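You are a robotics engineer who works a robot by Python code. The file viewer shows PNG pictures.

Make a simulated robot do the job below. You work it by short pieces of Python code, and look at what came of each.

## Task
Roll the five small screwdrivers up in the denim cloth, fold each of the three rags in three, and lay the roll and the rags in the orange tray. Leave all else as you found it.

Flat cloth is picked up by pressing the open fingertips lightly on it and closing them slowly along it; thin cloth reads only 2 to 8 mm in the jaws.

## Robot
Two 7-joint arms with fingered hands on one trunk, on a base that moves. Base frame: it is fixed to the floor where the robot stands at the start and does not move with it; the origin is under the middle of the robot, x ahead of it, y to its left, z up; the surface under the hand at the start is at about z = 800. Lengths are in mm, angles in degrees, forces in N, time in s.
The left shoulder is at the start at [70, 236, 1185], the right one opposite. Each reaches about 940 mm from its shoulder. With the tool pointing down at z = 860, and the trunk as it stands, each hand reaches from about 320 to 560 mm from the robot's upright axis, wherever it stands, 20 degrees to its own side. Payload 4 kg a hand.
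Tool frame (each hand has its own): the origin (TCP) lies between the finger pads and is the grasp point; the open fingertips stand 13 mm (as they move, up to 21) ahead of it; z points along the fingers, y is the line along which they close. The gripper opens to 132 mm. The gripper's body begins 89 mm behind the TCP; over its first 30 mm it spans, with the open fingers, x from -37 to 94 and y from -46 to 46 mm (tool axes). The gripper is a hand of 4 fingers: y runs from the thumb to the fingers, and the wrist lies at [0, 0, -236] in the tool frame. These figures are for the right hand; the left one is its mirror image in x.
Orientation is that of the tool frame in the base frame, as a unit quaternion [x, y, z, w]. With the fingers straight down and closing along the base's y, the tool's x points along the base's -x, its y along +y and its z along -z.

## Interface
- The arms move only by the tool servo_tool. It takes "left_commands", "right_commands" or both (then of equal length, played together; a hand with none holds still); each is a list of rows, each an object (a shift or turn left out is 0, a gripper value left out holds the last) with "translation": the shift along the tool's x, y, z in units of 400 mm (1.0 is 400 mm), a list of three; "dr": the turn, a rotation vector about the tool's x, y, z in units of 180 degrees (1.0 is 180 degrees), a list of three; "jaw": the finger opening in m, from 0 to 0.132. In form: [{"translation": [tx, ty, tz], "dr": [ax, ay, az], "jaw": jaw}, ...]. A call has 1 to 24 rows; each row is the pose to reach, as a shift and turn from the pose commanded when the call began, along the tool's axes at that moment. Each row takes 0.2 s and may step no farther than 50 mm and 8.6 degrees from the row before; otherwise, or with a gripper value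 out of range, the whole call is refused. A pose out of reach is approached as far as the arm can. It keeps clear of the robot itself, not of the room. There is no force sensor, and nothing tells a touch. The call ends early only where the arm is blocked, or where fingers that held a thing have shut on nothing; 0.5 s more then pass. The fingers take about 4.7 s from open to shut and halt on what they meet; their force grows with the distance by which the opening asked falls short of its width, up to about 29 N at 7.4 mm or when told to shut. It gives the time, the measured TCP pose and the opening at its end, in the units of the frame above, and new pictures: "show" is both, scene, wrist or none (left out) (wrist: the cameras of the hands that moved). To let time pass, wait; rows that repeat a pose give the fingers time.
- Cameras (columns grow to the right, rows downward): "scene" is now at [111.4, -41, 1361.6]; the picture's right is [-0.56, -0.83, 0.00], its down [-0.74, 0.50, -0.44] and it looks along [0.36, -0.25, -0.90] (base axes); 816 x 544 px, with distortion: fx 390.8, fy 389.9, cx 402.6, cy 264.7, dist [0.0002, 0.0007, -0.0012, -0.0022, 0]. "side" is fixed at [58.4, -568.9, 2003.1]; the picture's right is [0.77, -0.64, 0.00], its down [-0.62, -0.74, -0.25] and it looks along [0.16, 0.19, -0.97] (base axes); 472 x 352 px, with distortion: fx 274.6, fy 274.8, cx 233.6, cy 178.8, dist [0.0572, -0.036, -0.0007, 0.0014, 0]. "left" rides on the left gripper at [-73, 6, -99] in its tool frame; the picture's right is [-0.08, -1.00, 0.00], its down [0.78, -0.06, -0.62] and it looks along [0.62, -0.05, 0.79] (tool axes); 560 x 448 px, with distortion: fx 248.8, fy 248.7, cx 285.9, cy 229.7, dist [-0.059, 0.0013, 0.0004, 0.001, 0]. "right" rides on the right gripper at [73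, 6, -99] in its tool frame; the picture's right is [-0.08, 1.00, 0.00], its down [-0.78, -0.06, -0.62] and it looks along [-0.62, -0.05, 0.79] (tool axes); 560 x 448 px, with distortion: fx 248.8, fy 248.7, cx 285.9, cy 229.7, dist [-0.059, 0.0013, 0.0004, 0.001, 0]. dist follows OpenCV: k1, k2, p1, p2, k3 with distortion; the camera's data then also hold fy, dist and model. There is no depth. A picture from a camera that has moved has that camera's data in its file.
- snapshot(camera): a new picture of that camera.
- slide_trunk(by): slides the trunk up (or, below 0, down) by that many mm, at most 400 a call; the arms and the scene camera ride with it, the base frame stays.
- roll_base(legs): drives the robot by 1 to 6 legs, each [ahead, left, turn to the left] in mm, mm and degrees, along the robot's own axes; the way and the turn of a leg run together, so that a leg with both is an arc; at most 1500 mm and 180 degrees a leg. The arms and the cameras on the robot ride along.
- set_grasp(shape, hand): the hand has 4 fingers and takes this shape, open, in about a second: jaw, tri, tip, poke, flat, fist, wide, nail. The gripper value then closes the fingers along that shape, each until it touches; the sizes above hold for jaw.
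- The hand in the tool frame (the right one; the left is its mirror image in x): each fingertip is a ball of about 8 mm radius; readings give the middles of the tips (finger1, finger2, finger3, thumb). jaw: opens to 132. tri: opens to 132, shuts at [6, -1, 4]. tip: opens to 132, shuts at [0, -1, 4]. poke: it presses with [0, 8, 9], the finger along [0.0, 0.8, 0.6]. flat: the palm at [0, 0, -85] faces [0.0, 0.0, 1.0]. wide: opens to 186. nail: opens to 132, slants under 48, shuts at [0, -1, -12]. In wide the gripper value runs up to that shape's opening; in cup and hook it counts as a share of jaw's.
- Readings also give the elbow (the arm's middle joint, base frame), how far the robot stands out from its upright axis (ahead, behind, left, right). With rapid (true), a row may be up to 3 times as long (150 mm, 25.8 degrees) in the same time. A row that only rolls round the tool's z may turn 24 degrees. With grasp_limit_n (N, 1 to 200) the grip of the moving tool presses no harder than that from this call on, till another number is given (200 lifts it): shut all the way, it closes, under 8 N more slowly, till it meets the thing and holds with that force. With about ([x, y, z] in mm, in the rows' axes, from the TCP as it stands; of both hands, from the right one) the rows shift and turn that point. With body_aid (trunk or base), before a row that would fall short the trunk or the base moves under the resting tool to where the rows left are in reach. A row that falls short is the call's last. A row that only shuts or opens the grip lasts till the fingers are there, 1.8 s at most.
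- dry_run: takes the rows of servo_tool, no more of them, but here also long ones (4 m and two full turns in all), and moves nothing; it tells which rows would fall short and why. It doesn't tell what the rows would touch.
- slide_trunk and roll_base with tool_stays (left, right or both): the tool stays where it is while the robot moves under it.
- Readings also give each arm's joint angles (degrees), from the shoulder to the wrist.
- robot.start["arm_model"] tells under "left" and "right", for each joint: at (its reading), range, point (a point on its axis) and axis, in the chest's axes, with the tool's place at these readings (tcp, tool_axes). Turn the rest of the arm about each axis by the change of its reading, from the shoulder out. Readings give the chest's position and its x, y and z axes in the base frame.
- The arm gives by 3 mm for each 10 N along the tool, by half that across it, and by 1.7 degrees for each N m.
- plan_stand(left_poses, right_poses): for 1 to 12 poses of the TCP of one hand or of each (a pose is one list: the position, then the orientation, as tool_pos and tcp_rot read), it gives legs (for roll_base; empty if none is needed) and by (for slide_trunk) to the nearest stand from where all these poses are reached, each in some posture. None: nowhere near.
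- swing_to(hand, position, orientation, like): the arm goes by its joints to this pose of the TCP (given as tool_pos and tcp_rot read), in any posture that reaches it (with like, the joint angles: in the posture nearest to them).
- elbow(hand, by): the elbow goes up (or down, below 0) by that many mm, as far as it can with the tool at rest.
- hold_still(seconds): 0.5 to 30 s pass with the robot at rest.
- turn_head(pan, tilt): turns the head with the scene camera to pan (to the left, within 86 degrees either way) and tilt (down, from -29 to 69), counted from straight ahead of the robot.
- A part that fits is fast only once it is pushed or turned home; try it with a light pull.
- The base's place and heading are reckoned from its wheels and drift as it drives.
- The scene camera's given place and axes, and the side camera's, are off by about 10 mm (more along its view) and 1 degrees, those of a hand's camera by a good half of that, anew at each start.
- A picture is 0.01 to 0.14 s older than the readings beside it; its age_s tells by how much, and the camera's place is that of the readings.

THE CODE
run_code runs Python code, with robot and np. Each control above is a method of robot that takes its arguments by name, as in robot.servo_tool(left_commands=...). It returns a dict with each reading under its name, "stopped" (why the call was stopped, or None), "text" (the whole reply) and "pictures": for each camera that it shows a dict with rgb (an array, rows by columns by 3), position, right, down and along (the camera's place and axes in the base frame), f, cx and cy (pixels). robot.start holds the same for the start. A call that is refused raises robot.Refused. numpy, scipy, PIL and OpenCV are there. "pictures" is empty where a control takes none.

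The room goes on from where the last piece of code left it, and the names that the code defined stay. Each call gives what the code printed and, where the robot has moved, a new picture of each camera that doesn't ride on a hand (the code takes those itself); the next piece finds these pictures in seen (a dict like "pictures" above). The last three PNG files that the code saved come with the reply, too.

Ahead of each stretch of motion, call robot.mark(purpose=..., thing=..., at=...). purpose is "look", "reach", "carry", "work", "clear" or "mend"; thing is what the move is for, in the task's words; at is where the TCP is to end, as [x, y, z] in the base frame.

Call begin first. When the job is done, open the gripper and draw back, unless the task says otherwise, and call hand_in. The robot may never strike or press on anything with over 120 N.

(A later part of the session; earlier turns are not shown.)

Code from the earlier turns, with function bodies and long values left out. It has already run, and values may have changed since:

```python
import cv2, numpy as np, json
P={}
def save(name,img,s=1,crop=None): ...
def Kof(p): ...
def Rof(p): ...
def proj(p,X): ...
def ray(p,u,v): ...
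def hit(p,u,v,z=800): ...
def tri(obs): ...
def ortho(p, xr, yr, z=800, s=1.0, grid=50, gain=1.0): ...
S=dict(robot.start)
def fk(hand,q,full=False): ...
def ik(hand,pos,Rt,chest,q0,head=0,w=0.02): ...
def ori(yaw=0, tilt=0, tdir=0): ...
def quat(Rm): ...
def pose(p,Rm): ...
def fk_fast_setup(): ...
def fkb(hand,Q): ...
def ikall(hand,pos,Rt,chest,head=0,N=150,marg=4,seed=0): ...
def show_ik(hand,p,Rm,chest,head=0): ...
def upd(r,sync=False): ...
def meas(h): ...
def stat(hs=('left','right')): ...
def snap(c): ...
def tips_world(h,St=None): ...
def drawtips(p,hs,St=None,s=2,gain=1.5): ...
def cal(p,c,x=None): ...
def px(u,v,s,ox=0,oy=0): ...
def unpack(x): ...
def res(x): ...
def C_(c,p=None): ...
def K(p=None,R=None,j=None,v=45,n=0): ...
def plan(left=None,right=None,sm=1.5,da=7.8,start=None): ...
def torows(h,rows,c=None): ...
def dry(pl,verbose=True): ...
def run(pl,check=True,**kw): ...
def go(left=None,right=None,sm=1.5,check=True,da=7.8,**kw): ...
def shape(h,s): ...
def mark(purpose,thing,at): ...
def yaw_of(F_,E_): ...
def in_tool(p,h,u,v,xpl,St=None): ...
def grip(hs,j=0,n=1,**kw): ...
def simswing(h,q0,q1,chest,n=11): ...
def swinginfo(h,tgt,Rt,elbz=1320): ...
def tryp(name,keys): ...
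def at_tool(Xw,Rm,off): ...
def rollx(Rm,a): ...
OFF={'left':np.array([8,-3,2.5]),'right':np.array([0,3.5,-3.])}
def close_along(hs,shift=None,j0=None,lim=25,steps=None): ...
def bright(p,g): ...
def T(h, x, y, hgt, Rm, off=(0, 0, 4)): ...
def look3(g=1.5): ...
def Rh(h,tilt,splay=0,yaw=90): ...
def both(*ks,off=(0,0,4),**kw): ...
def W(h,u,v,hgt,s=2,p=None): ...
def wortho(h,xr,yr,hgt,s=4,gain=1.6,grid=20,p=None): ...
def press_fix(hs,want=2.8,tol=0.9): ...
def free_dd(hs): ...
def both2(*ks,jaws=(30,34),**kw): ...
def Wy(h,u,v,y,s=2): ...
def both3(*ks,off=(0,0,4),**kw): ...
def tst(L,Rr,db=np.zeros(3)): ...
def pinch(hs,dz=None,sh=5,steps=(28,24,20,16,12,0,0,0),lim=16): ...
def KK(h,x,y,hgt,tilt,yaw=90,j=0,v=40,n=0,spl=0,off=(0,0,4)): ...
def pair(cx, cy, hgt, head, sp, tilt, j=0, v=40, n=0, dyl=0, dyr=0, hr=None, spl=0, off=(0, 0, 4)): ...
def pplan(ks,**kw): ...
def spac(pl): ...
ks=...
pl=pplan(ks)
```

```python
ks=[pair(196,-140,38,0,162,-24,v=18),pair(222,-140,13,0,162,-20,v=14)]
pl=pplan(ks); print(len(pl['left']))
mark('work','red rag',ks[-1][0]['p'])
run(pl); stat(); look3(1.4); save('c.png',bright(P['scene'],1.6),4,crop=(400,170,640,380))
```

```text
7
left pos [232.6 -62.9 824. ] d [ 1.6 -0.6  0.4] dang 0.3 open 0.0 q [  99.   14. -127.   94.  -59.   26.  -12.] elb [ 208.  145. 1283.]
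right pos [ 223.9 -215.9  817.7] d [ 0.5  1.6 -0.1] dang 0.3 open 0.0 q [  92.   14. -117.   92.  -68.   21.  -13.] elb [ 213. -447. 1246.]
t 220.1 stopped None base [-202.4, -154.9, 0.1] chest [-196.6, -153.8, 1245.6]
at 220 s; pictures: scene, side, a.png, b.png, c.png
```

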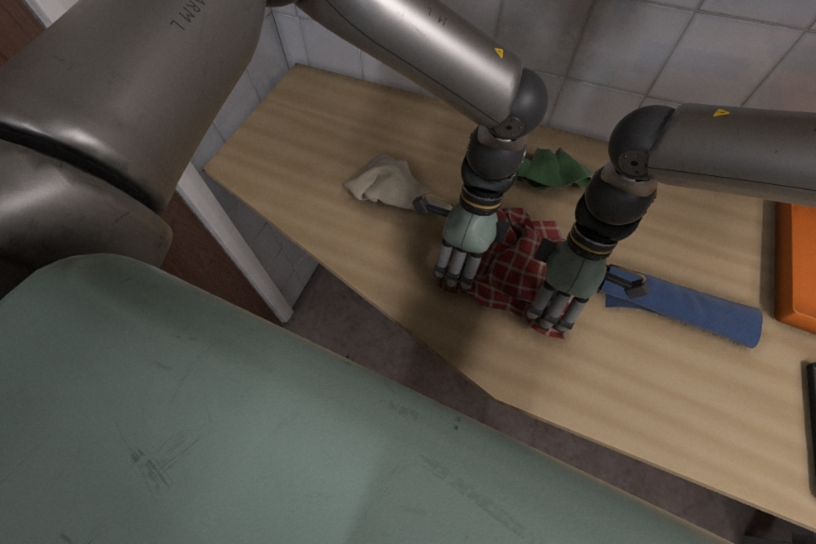

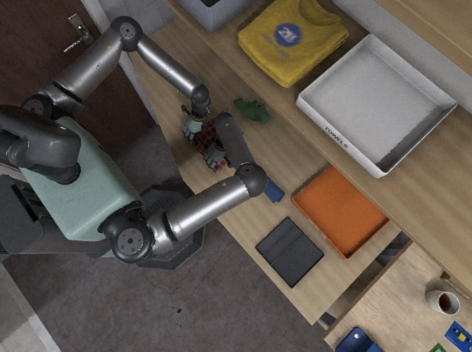

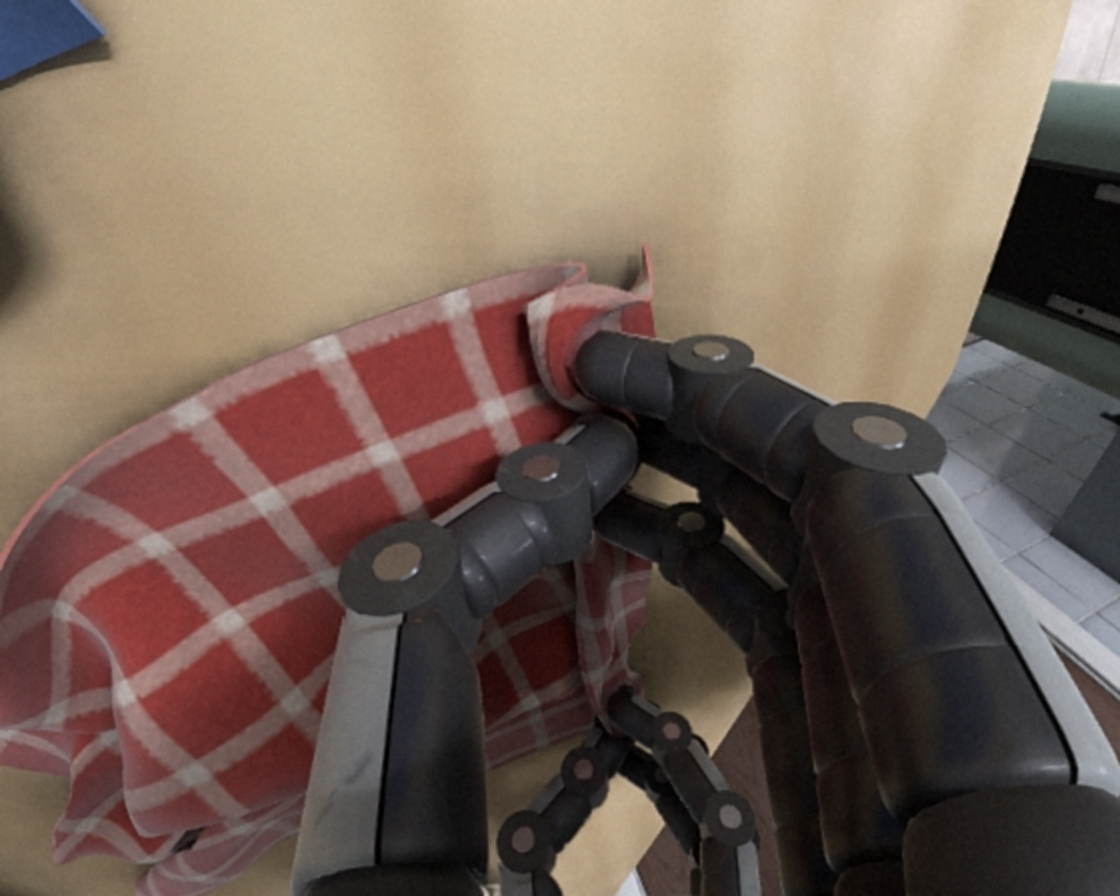

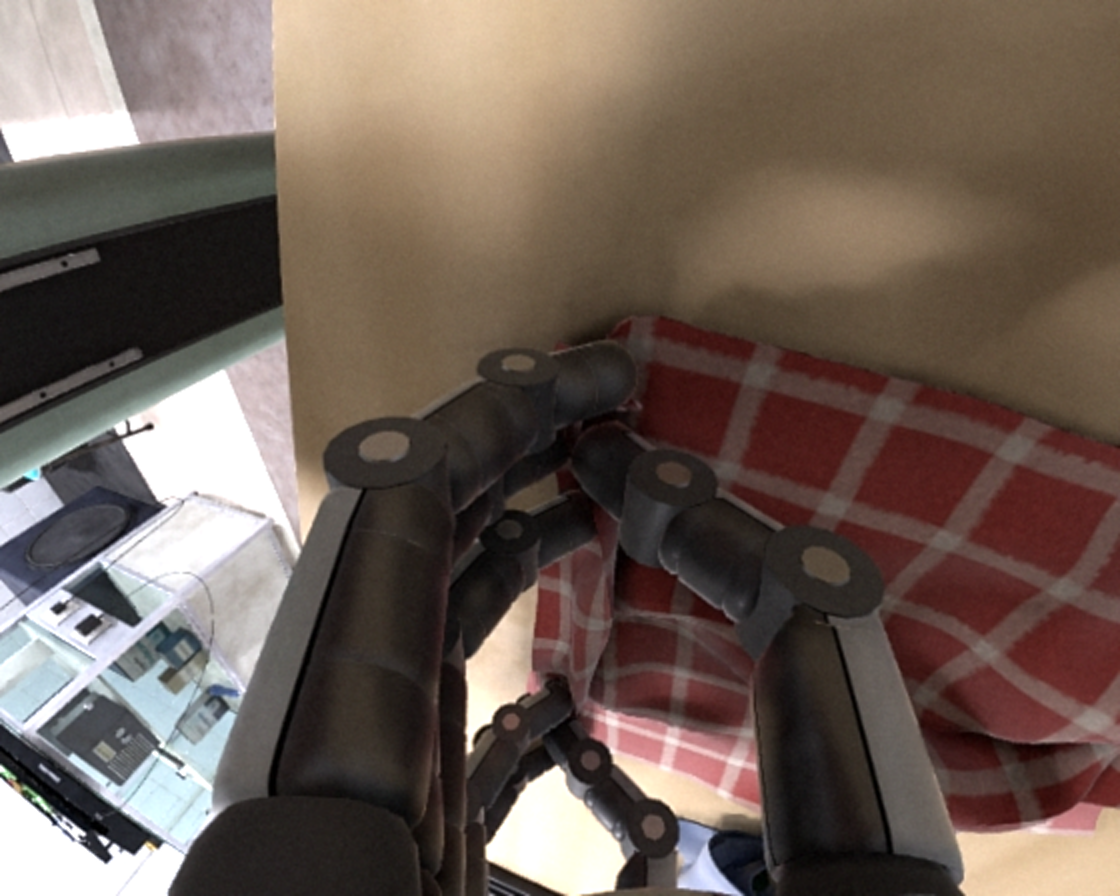

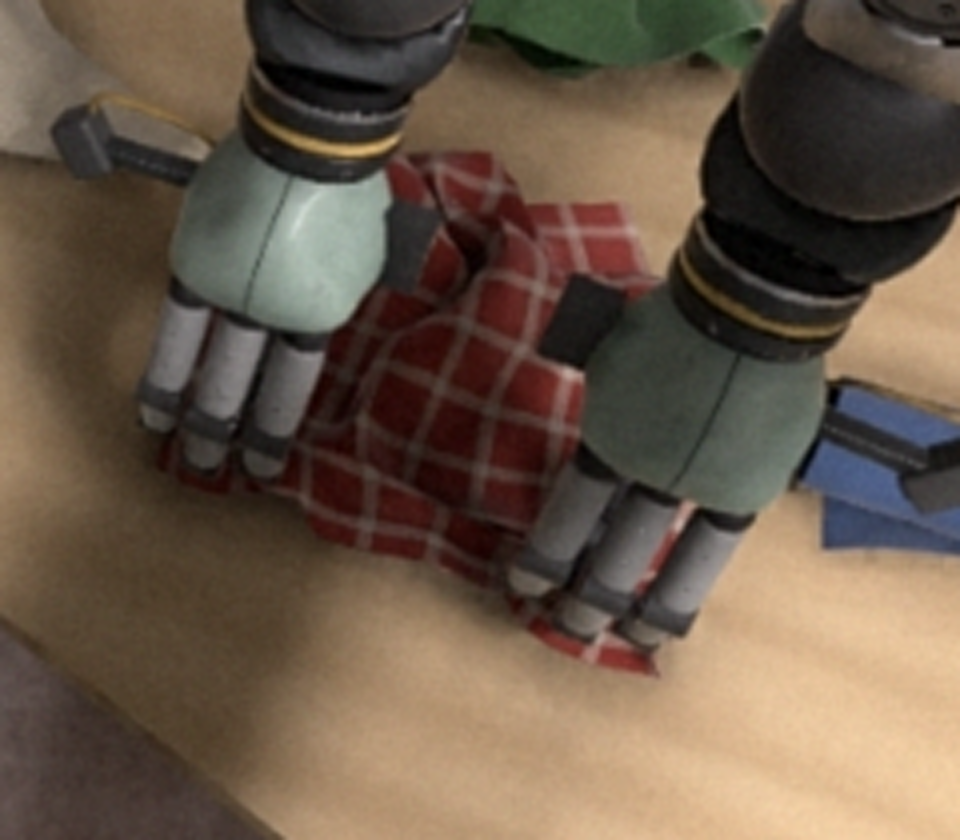

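```python
def unpinch(cx,cy,sp,j1=48,back=36,hgt=4.5,head=0,n0=3):
    d=np.array([np.cos(np.radians(head)),np.sin(np.radians(head))])
    ks=[pair(cx,cy,hgt+0.5,head,sp,-3,0,20,n0)]
    js=np.arange(12,j1+0.1,6)
    for i,j in enumerate(js):
        c=np.array([cx,cy])-d*back*(i+1)/len(js)
        ks.append(pair(c[0],c[1],hgt,head,sp,-3,j,20,1))
    return ks
ks=unpinch(222,-140,162)
ks+=[pair(184,-140,5,0,162,-3,48,20,1),pair(195,-140,45,0,162,0,48,25),pair(290,-135,95,0,150,8,30,40)]
mark('work','red rag',ks[-3][0]['p'])
run(pplan(ks,sm=0.8)); stat(); look3(1.4); save('c.png', ortho(C_('scene'),(110,500),(-330,40),z=806,s=2.6,gain=1.5))
```

```text
left pos [297.6 -63.1 905.5] d [ 0.5  0.2 -0.3] dang 0.2 open 30.0 q [ 111.   20. -122.  112.  -60.    1.   -2.] elb [ 185.  177. 1352.]
right pos [ 289.7 -206.4  899.8] d [ 0.3  0.1 -0.2] dang 0.2 open 31.5 q [ 104.   18. -114.  109.  -68.   -2.    1.] elb [ 202. -465. 1317.]
t 224.1 stopped None base [-202.4, -154.9, 0.1] chest [-197.1, -153.3, 1246.2]
at 224 s; pictures: scene, side, a.png, b.png, c.png
```

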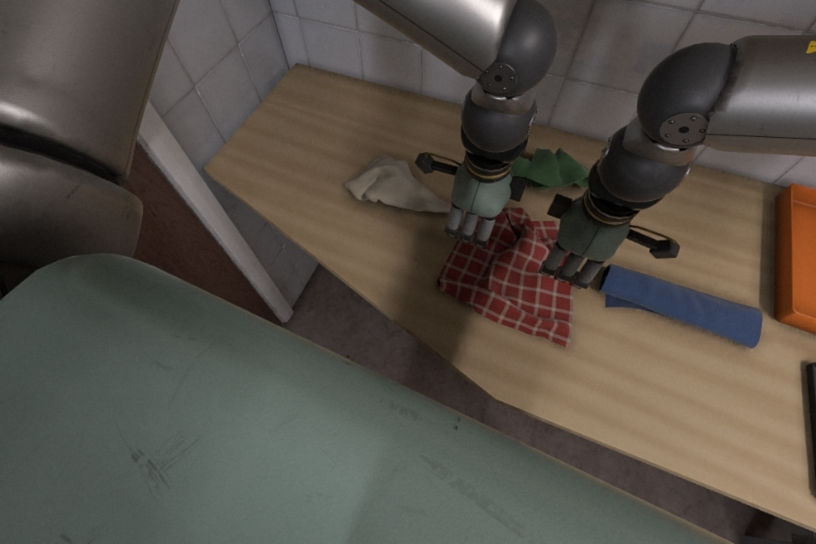

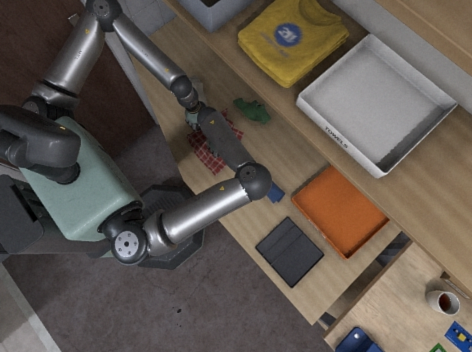

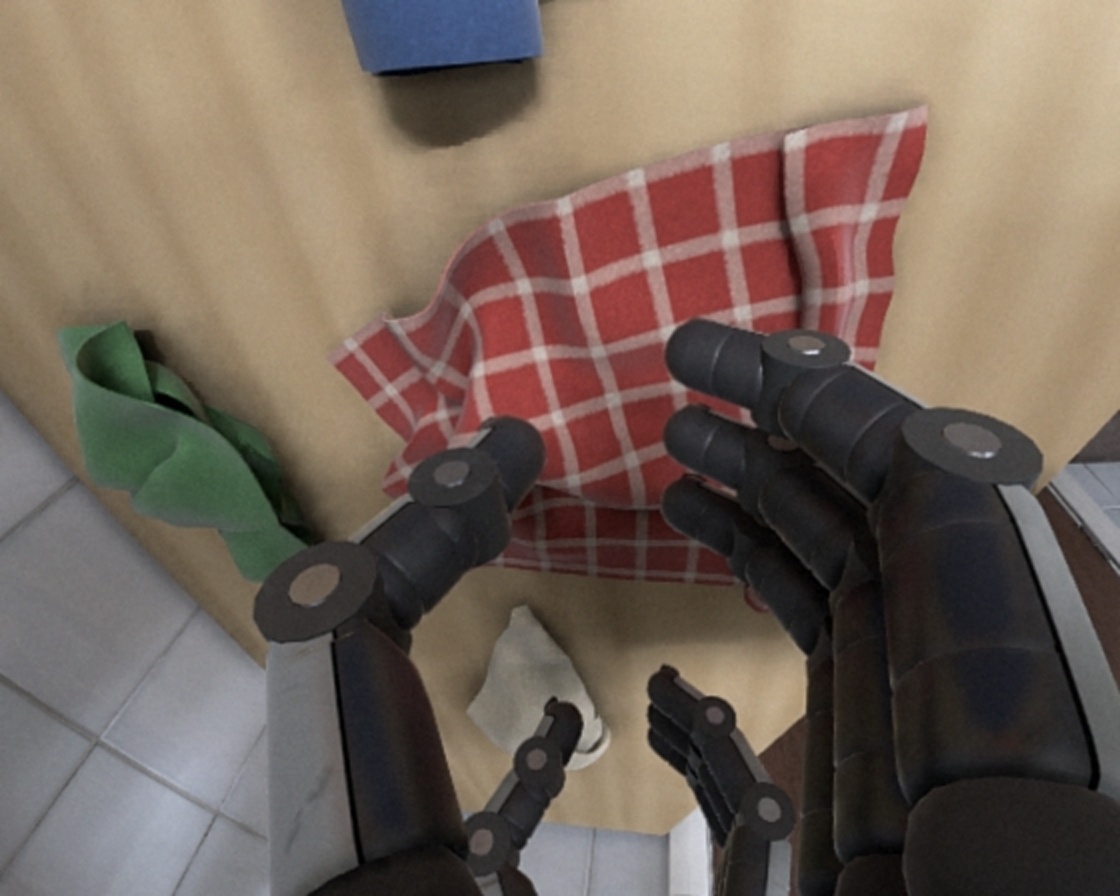

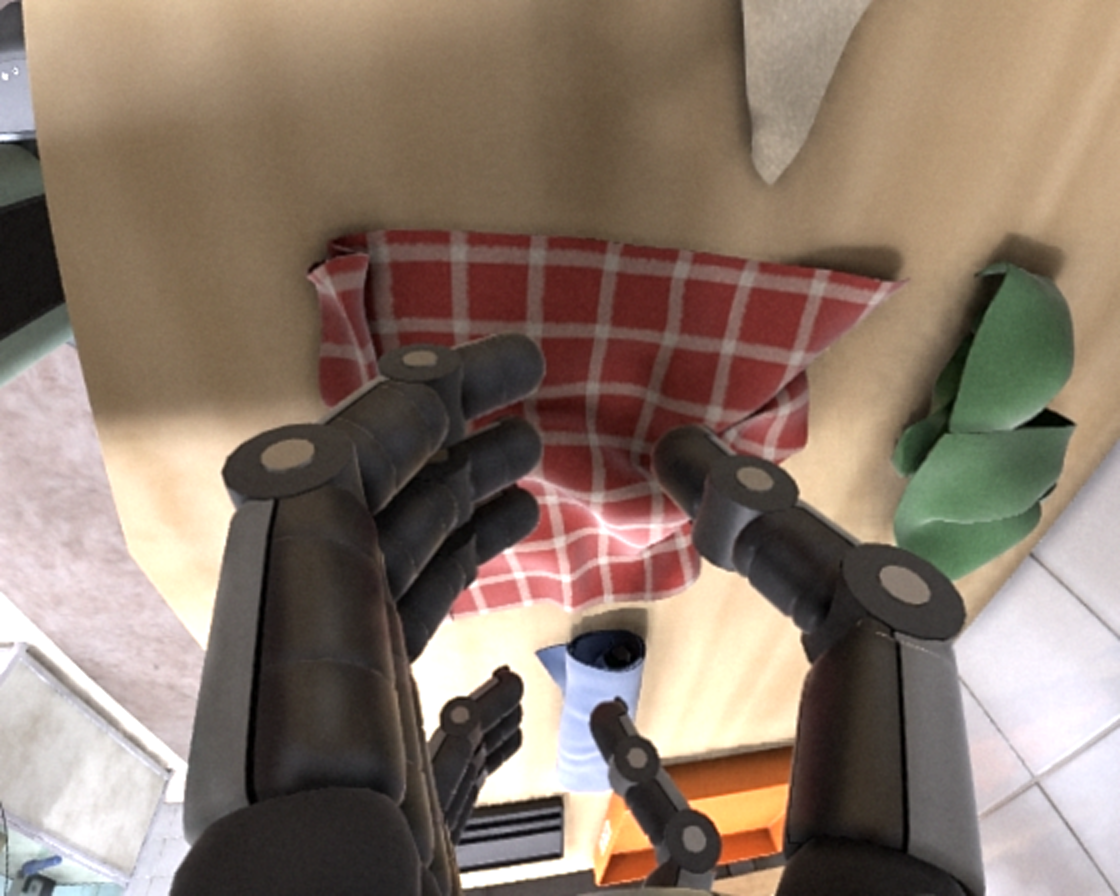

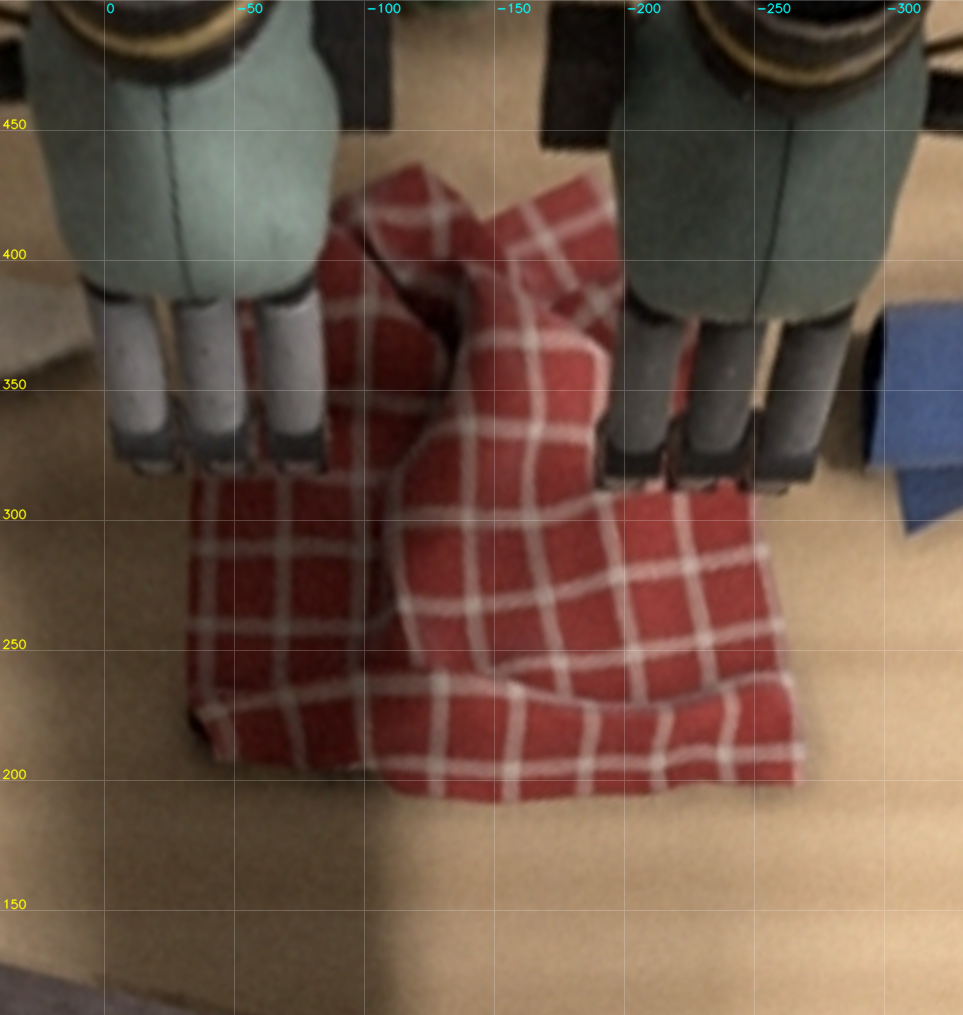

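```python
save('a.png', wortho('right',(170,500),(-310,-20),0,s=3.3,gain=1.6))
save('b.png', wortho('left',(170,500),(-310,-20),0,s=3.3,gain=1.3))
save('c.png',bright(P['scene'],1.7),6,crop=(420,190,620,360))
```

```text
at 224 s; pictures: a.png, b.png, c.png
```

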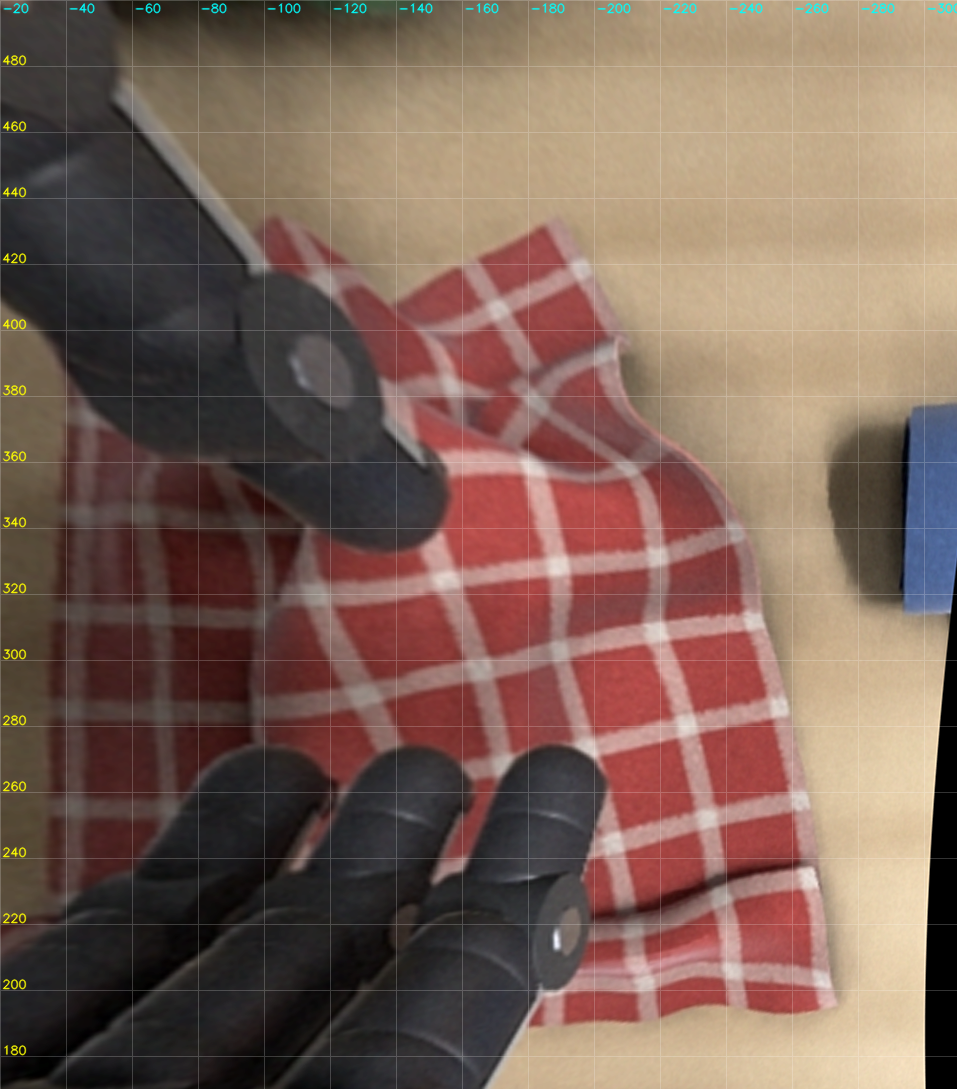

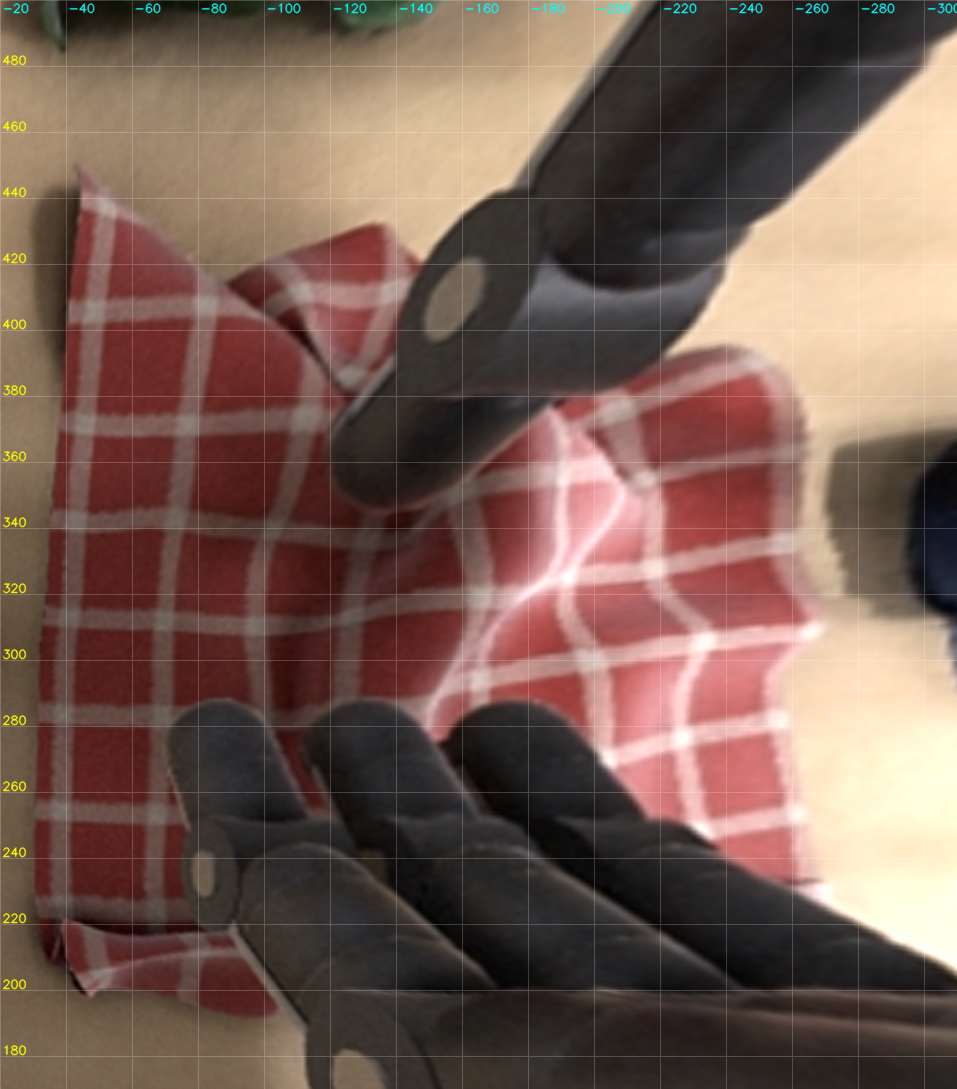

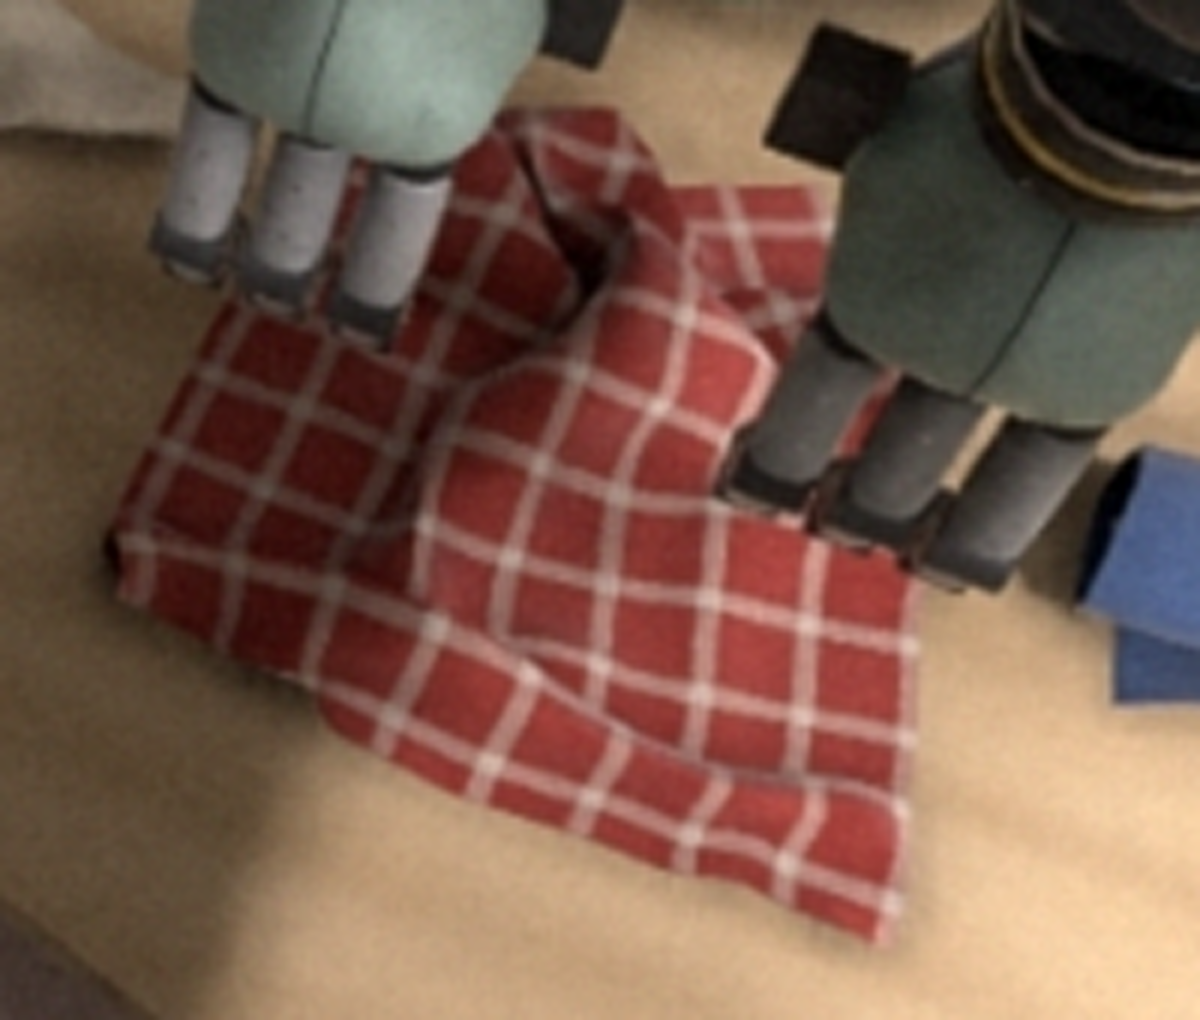

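```python
FO=(0,16,5)
def KF(h,x,y,hgt,yaw=90,tilt=10,v=40,n=0,j=14): return KK(h,x,y,hgt,tilt,yaw,j,v,n,0,FO)
L=[KF('left',365,-42,60),KF('left',380,-44,40,v=25),KF('left',385,-48,25,v=20)]
Rr=[KF('right',405,-188,70,112),KF('right',409,-183,20,115,v=25),KF('right',409,-183,4,115,v=8)]
mark('work','red rag',Rr[-1]['p'])
pl=plan(L,Rr); print(spac(pl))
run(pl); stat(); look3(1.4)
```

```text
[149, 147, 146, 145, 141, 138, 135, 133, 132]
left pos [407.5 -51.  838.8] d [-0.1  0.3 -0.7] dang 0.2 open 13.3 q [ 101.   15. -127.   86.  -53.    3.  -18.] elb [ 206.  148. 1294.]
right pos [ 422.8 -172.6  814.1] d [0.3 0.6 1.4] dang 0.2 open 15.6 q [  94.    6. -124.   73.  -52.    6.  -44.] elb [ 218. -398. 1257.]
t 226.4 stopped None base [-202.4, -154.9, 0.1] chest [-197.1, -153.3, 1246.4]
at 226 s; pictures: scene, side, a.png, b.png
```

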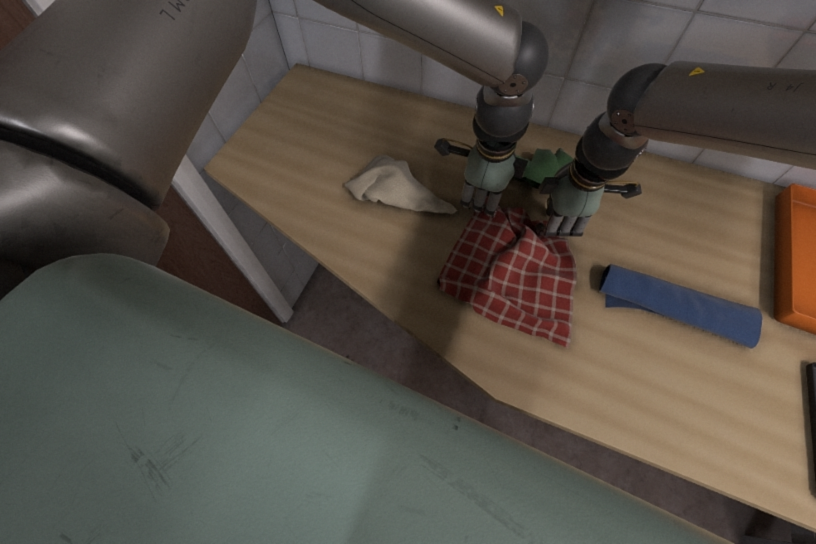

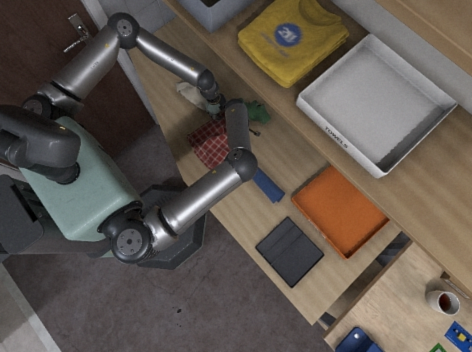

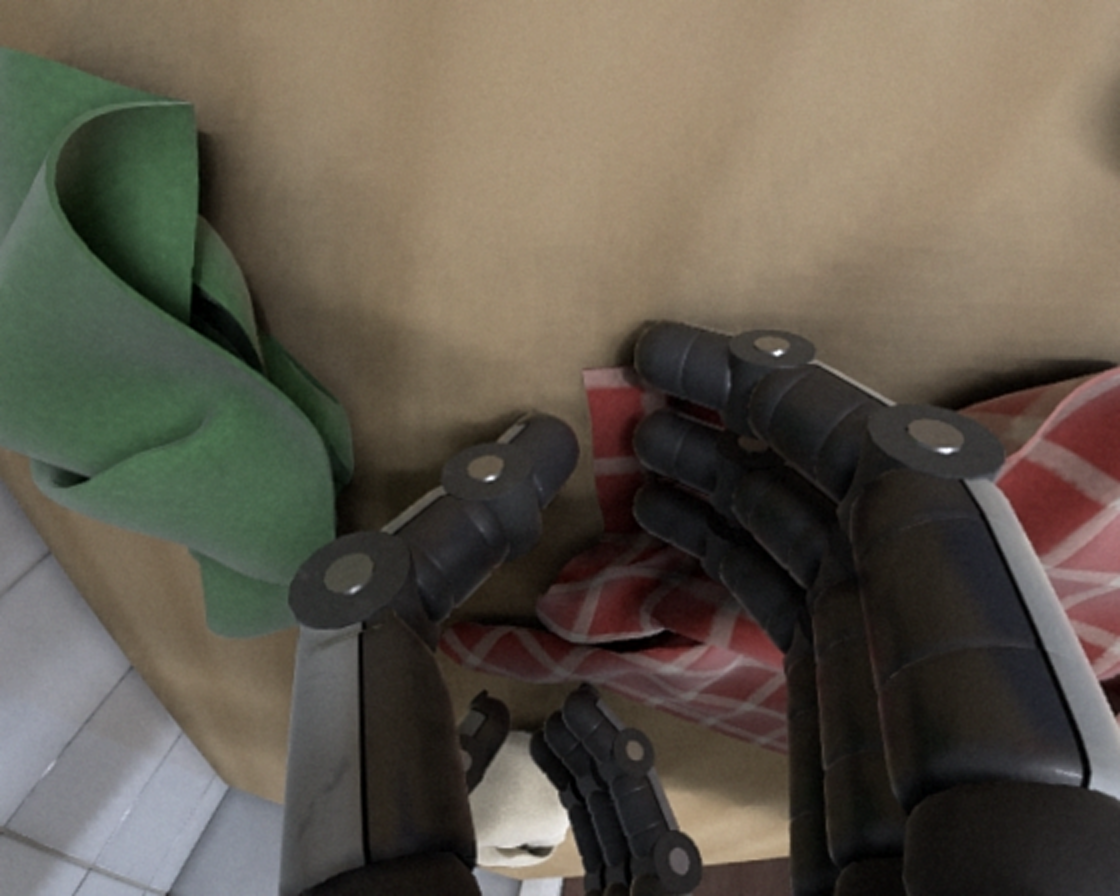

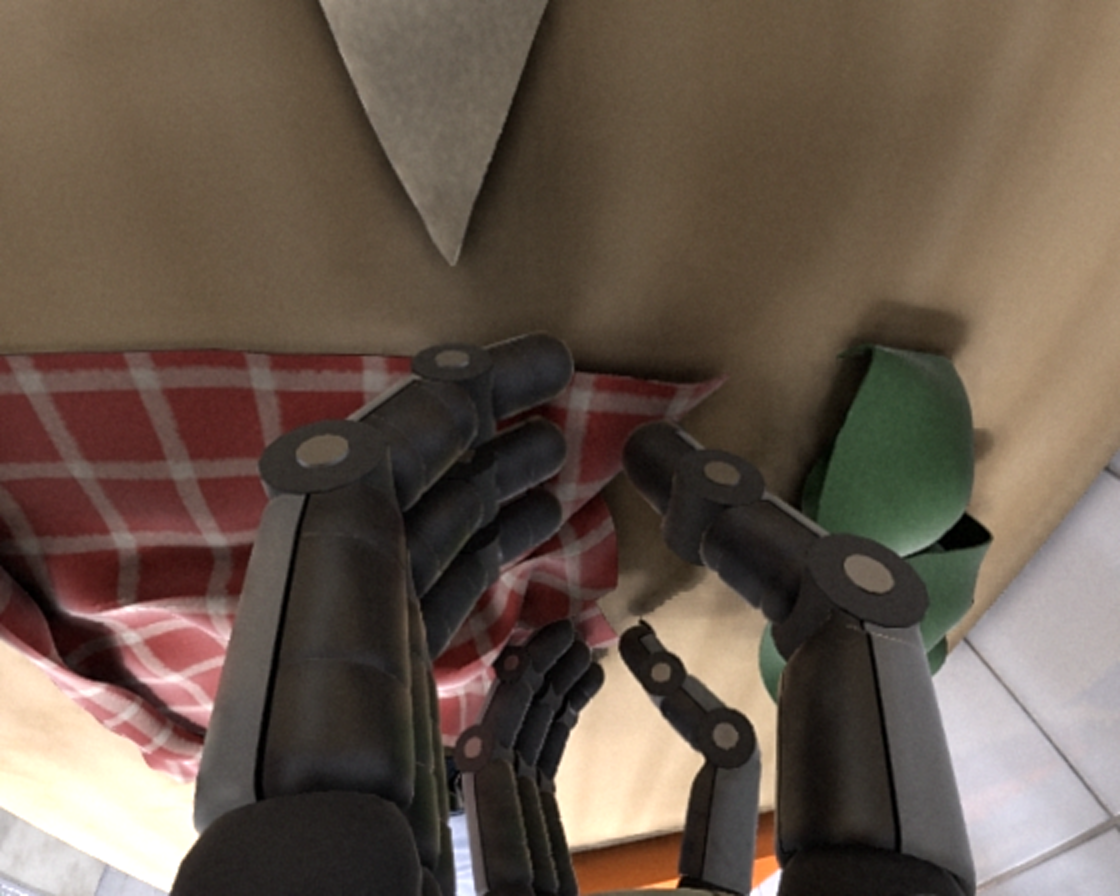

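```python
L=[KF('left',376,-52,14,v=15),KF('left',374,-54,3,v=8),KF('left',374,-54,3)]
Rr=[KF('right',414,-192,2.6,112,v=12),KF('right',422,-204,2.6,108,v=12),KF('right',463,-263,2.6,92,v=14)]
mark('work','red rag',Rr[-1]['p'])
pl=plan(L,Rr,sm=1.0); print(spac(pl))
run(pl); stat(); look3(1.4); save('c.png', ortho(C_('scene'),(110,520),(-330,40),z=806,s=2.6,gain=1.5))
```

```text
[136, 144, 154, 166, 180, 193, 206, 220, 227]
left pos [396.9 -57.4 818.5] d [ 0.3 -0.1  1. ] dang 0.2 open 13.3 q [  99.   14. -128.   86.  -51.    2.  -17.] elb [ 209.  142. 1284.]
right pos [ 478.4 -256.6  814.9] d [0.5 2.4 3.6] dang 0.4 open 14.8 q [  92.   10. -122.   62.  -56.    8.  -35.] elb [ 216. -422. 1243.]
t 228.7 stopped None base [-202.4, -154.9, 0.1] chest [-197.6, -153.1, 1246.9]
at 229 s; pictures: scene, side, a.png, b.png, c.png
```

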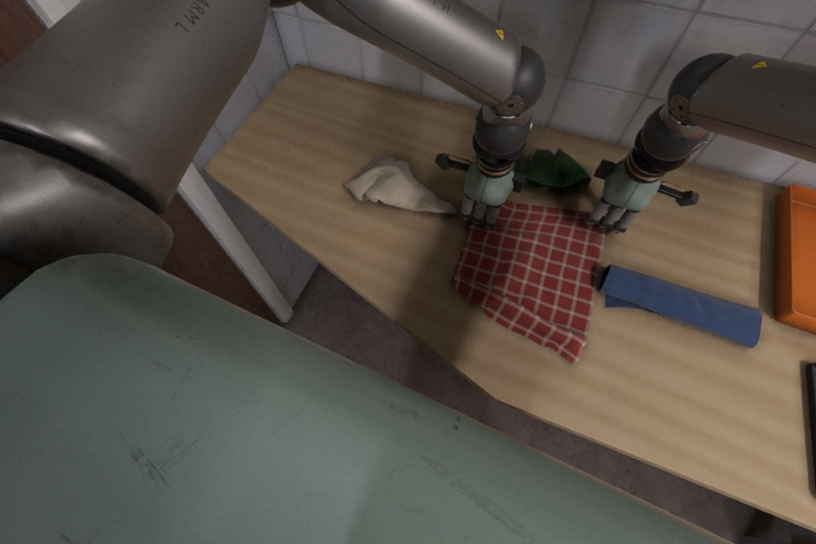

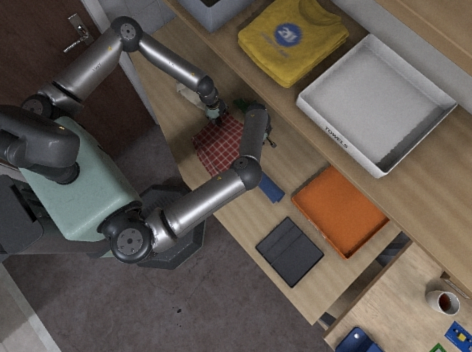

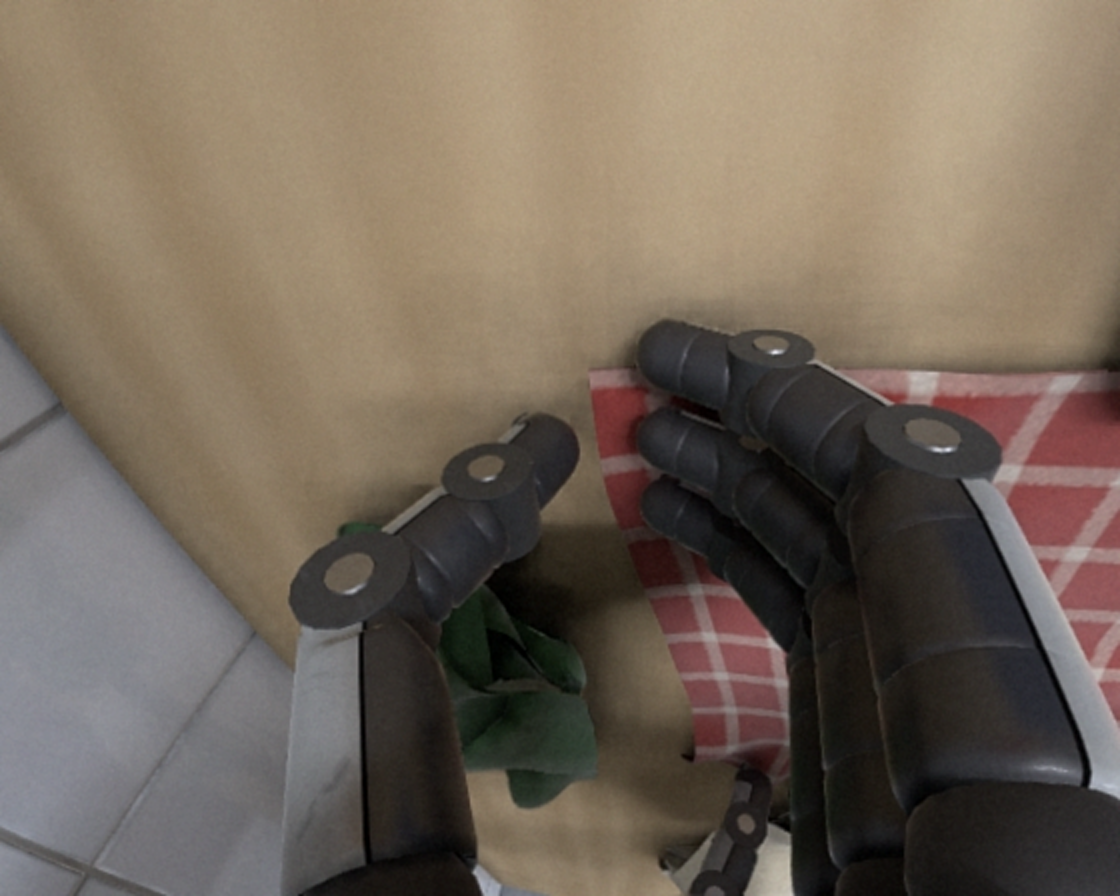

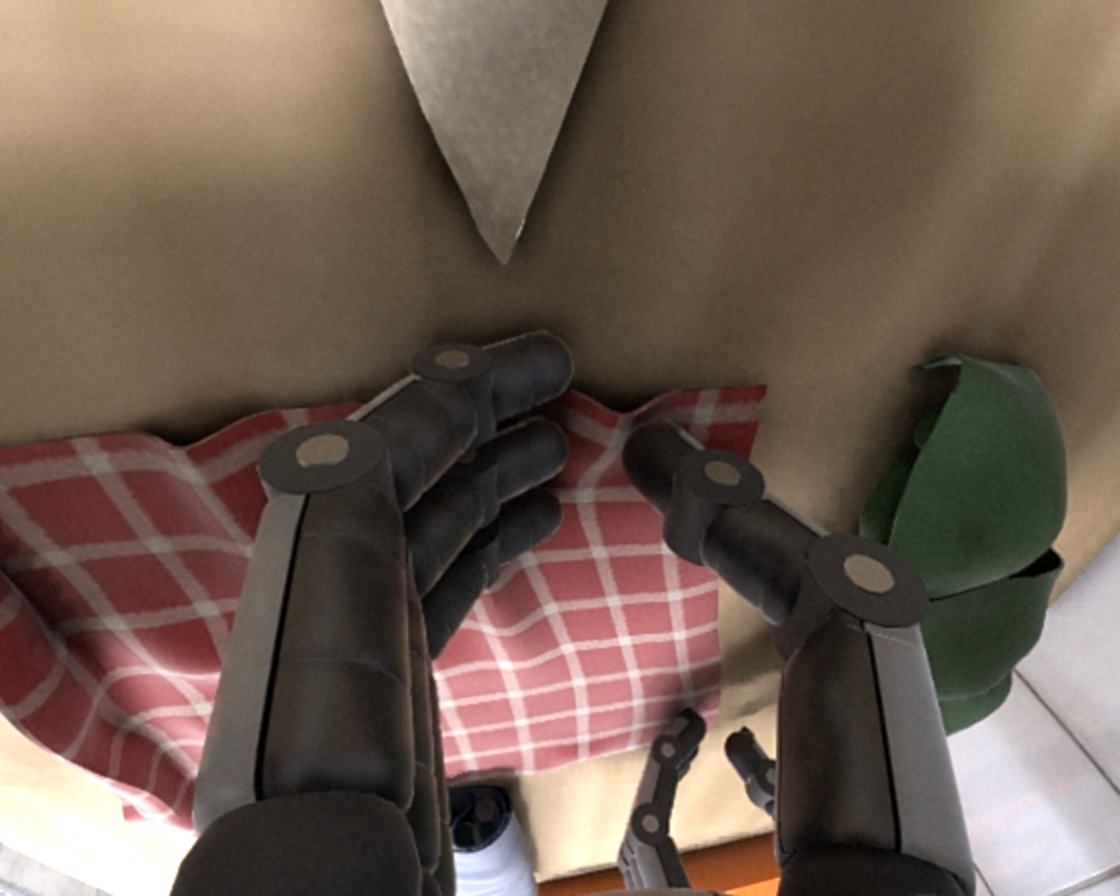

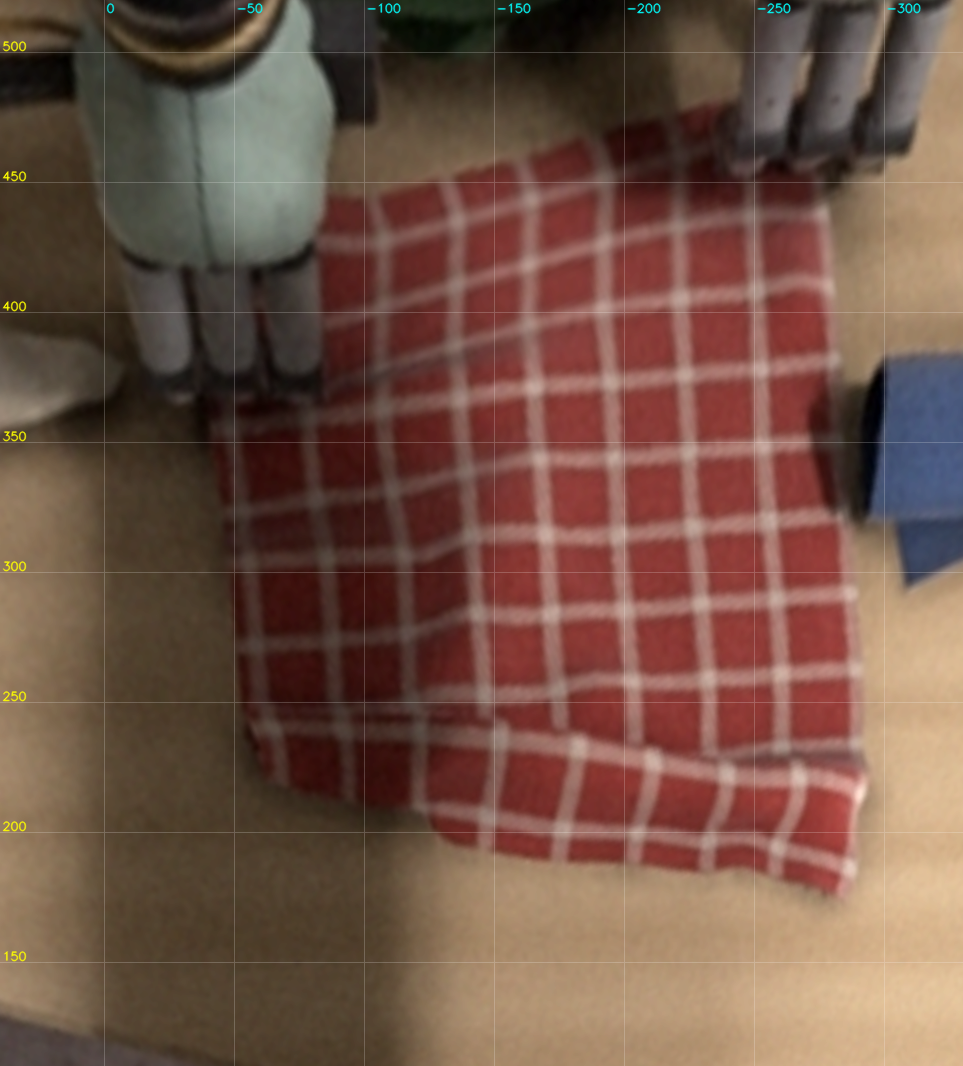

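```python
L=[KF('left',378,-54,2,v=8),KF('left',398,-51,2,v=12),KF('left',396,-55,30,v=25,j=30),KK('left',235,-122,62,-2.5,88,58,45)]
Rr=[KF('right',463,-263,3.2,92),KF('right',463,-263,3.2,92),KF('right',458,-262,34,92,v=25,j=30),KK('right',222,-262,62,-2.5,86,58,45)]
mark('work','red rag',L[-1]['p'])
pl=plan(L,Rr,sm=1.0); print(spac(pl))
run(pl); stat(); look3(1.4); save('c.png', wortho('left',(150,330),(-310,-20),0,s=4,gain=1.3))
```

```text
[225, 222, 220, 213, 199, 185, 171, 158, 146, 140]
left pos [ 243.5 -125.3  872.5] d [ 0.7  0.  -0.3] dang 0.2 open 57.0 q [ 103.   12. -117.  106.  -63.    8.    0.] elb [ 207.  127. 1311.]
right pos [ 222.6 -258.6  866.8] d [ 0.4 -0.1 -0.2] dang 0.2 open 57.4 q [  99.   27. -114.  116.  -69.    1.    2.] elb [ 190. -520. 1285.]
t 231.3 stopped None base [-202.4, -154.9, 0.1] chest [-196.9, -153.7, 1246.2]
at 231 s; pictures: scene, side, a.png, b.png, c.png
```

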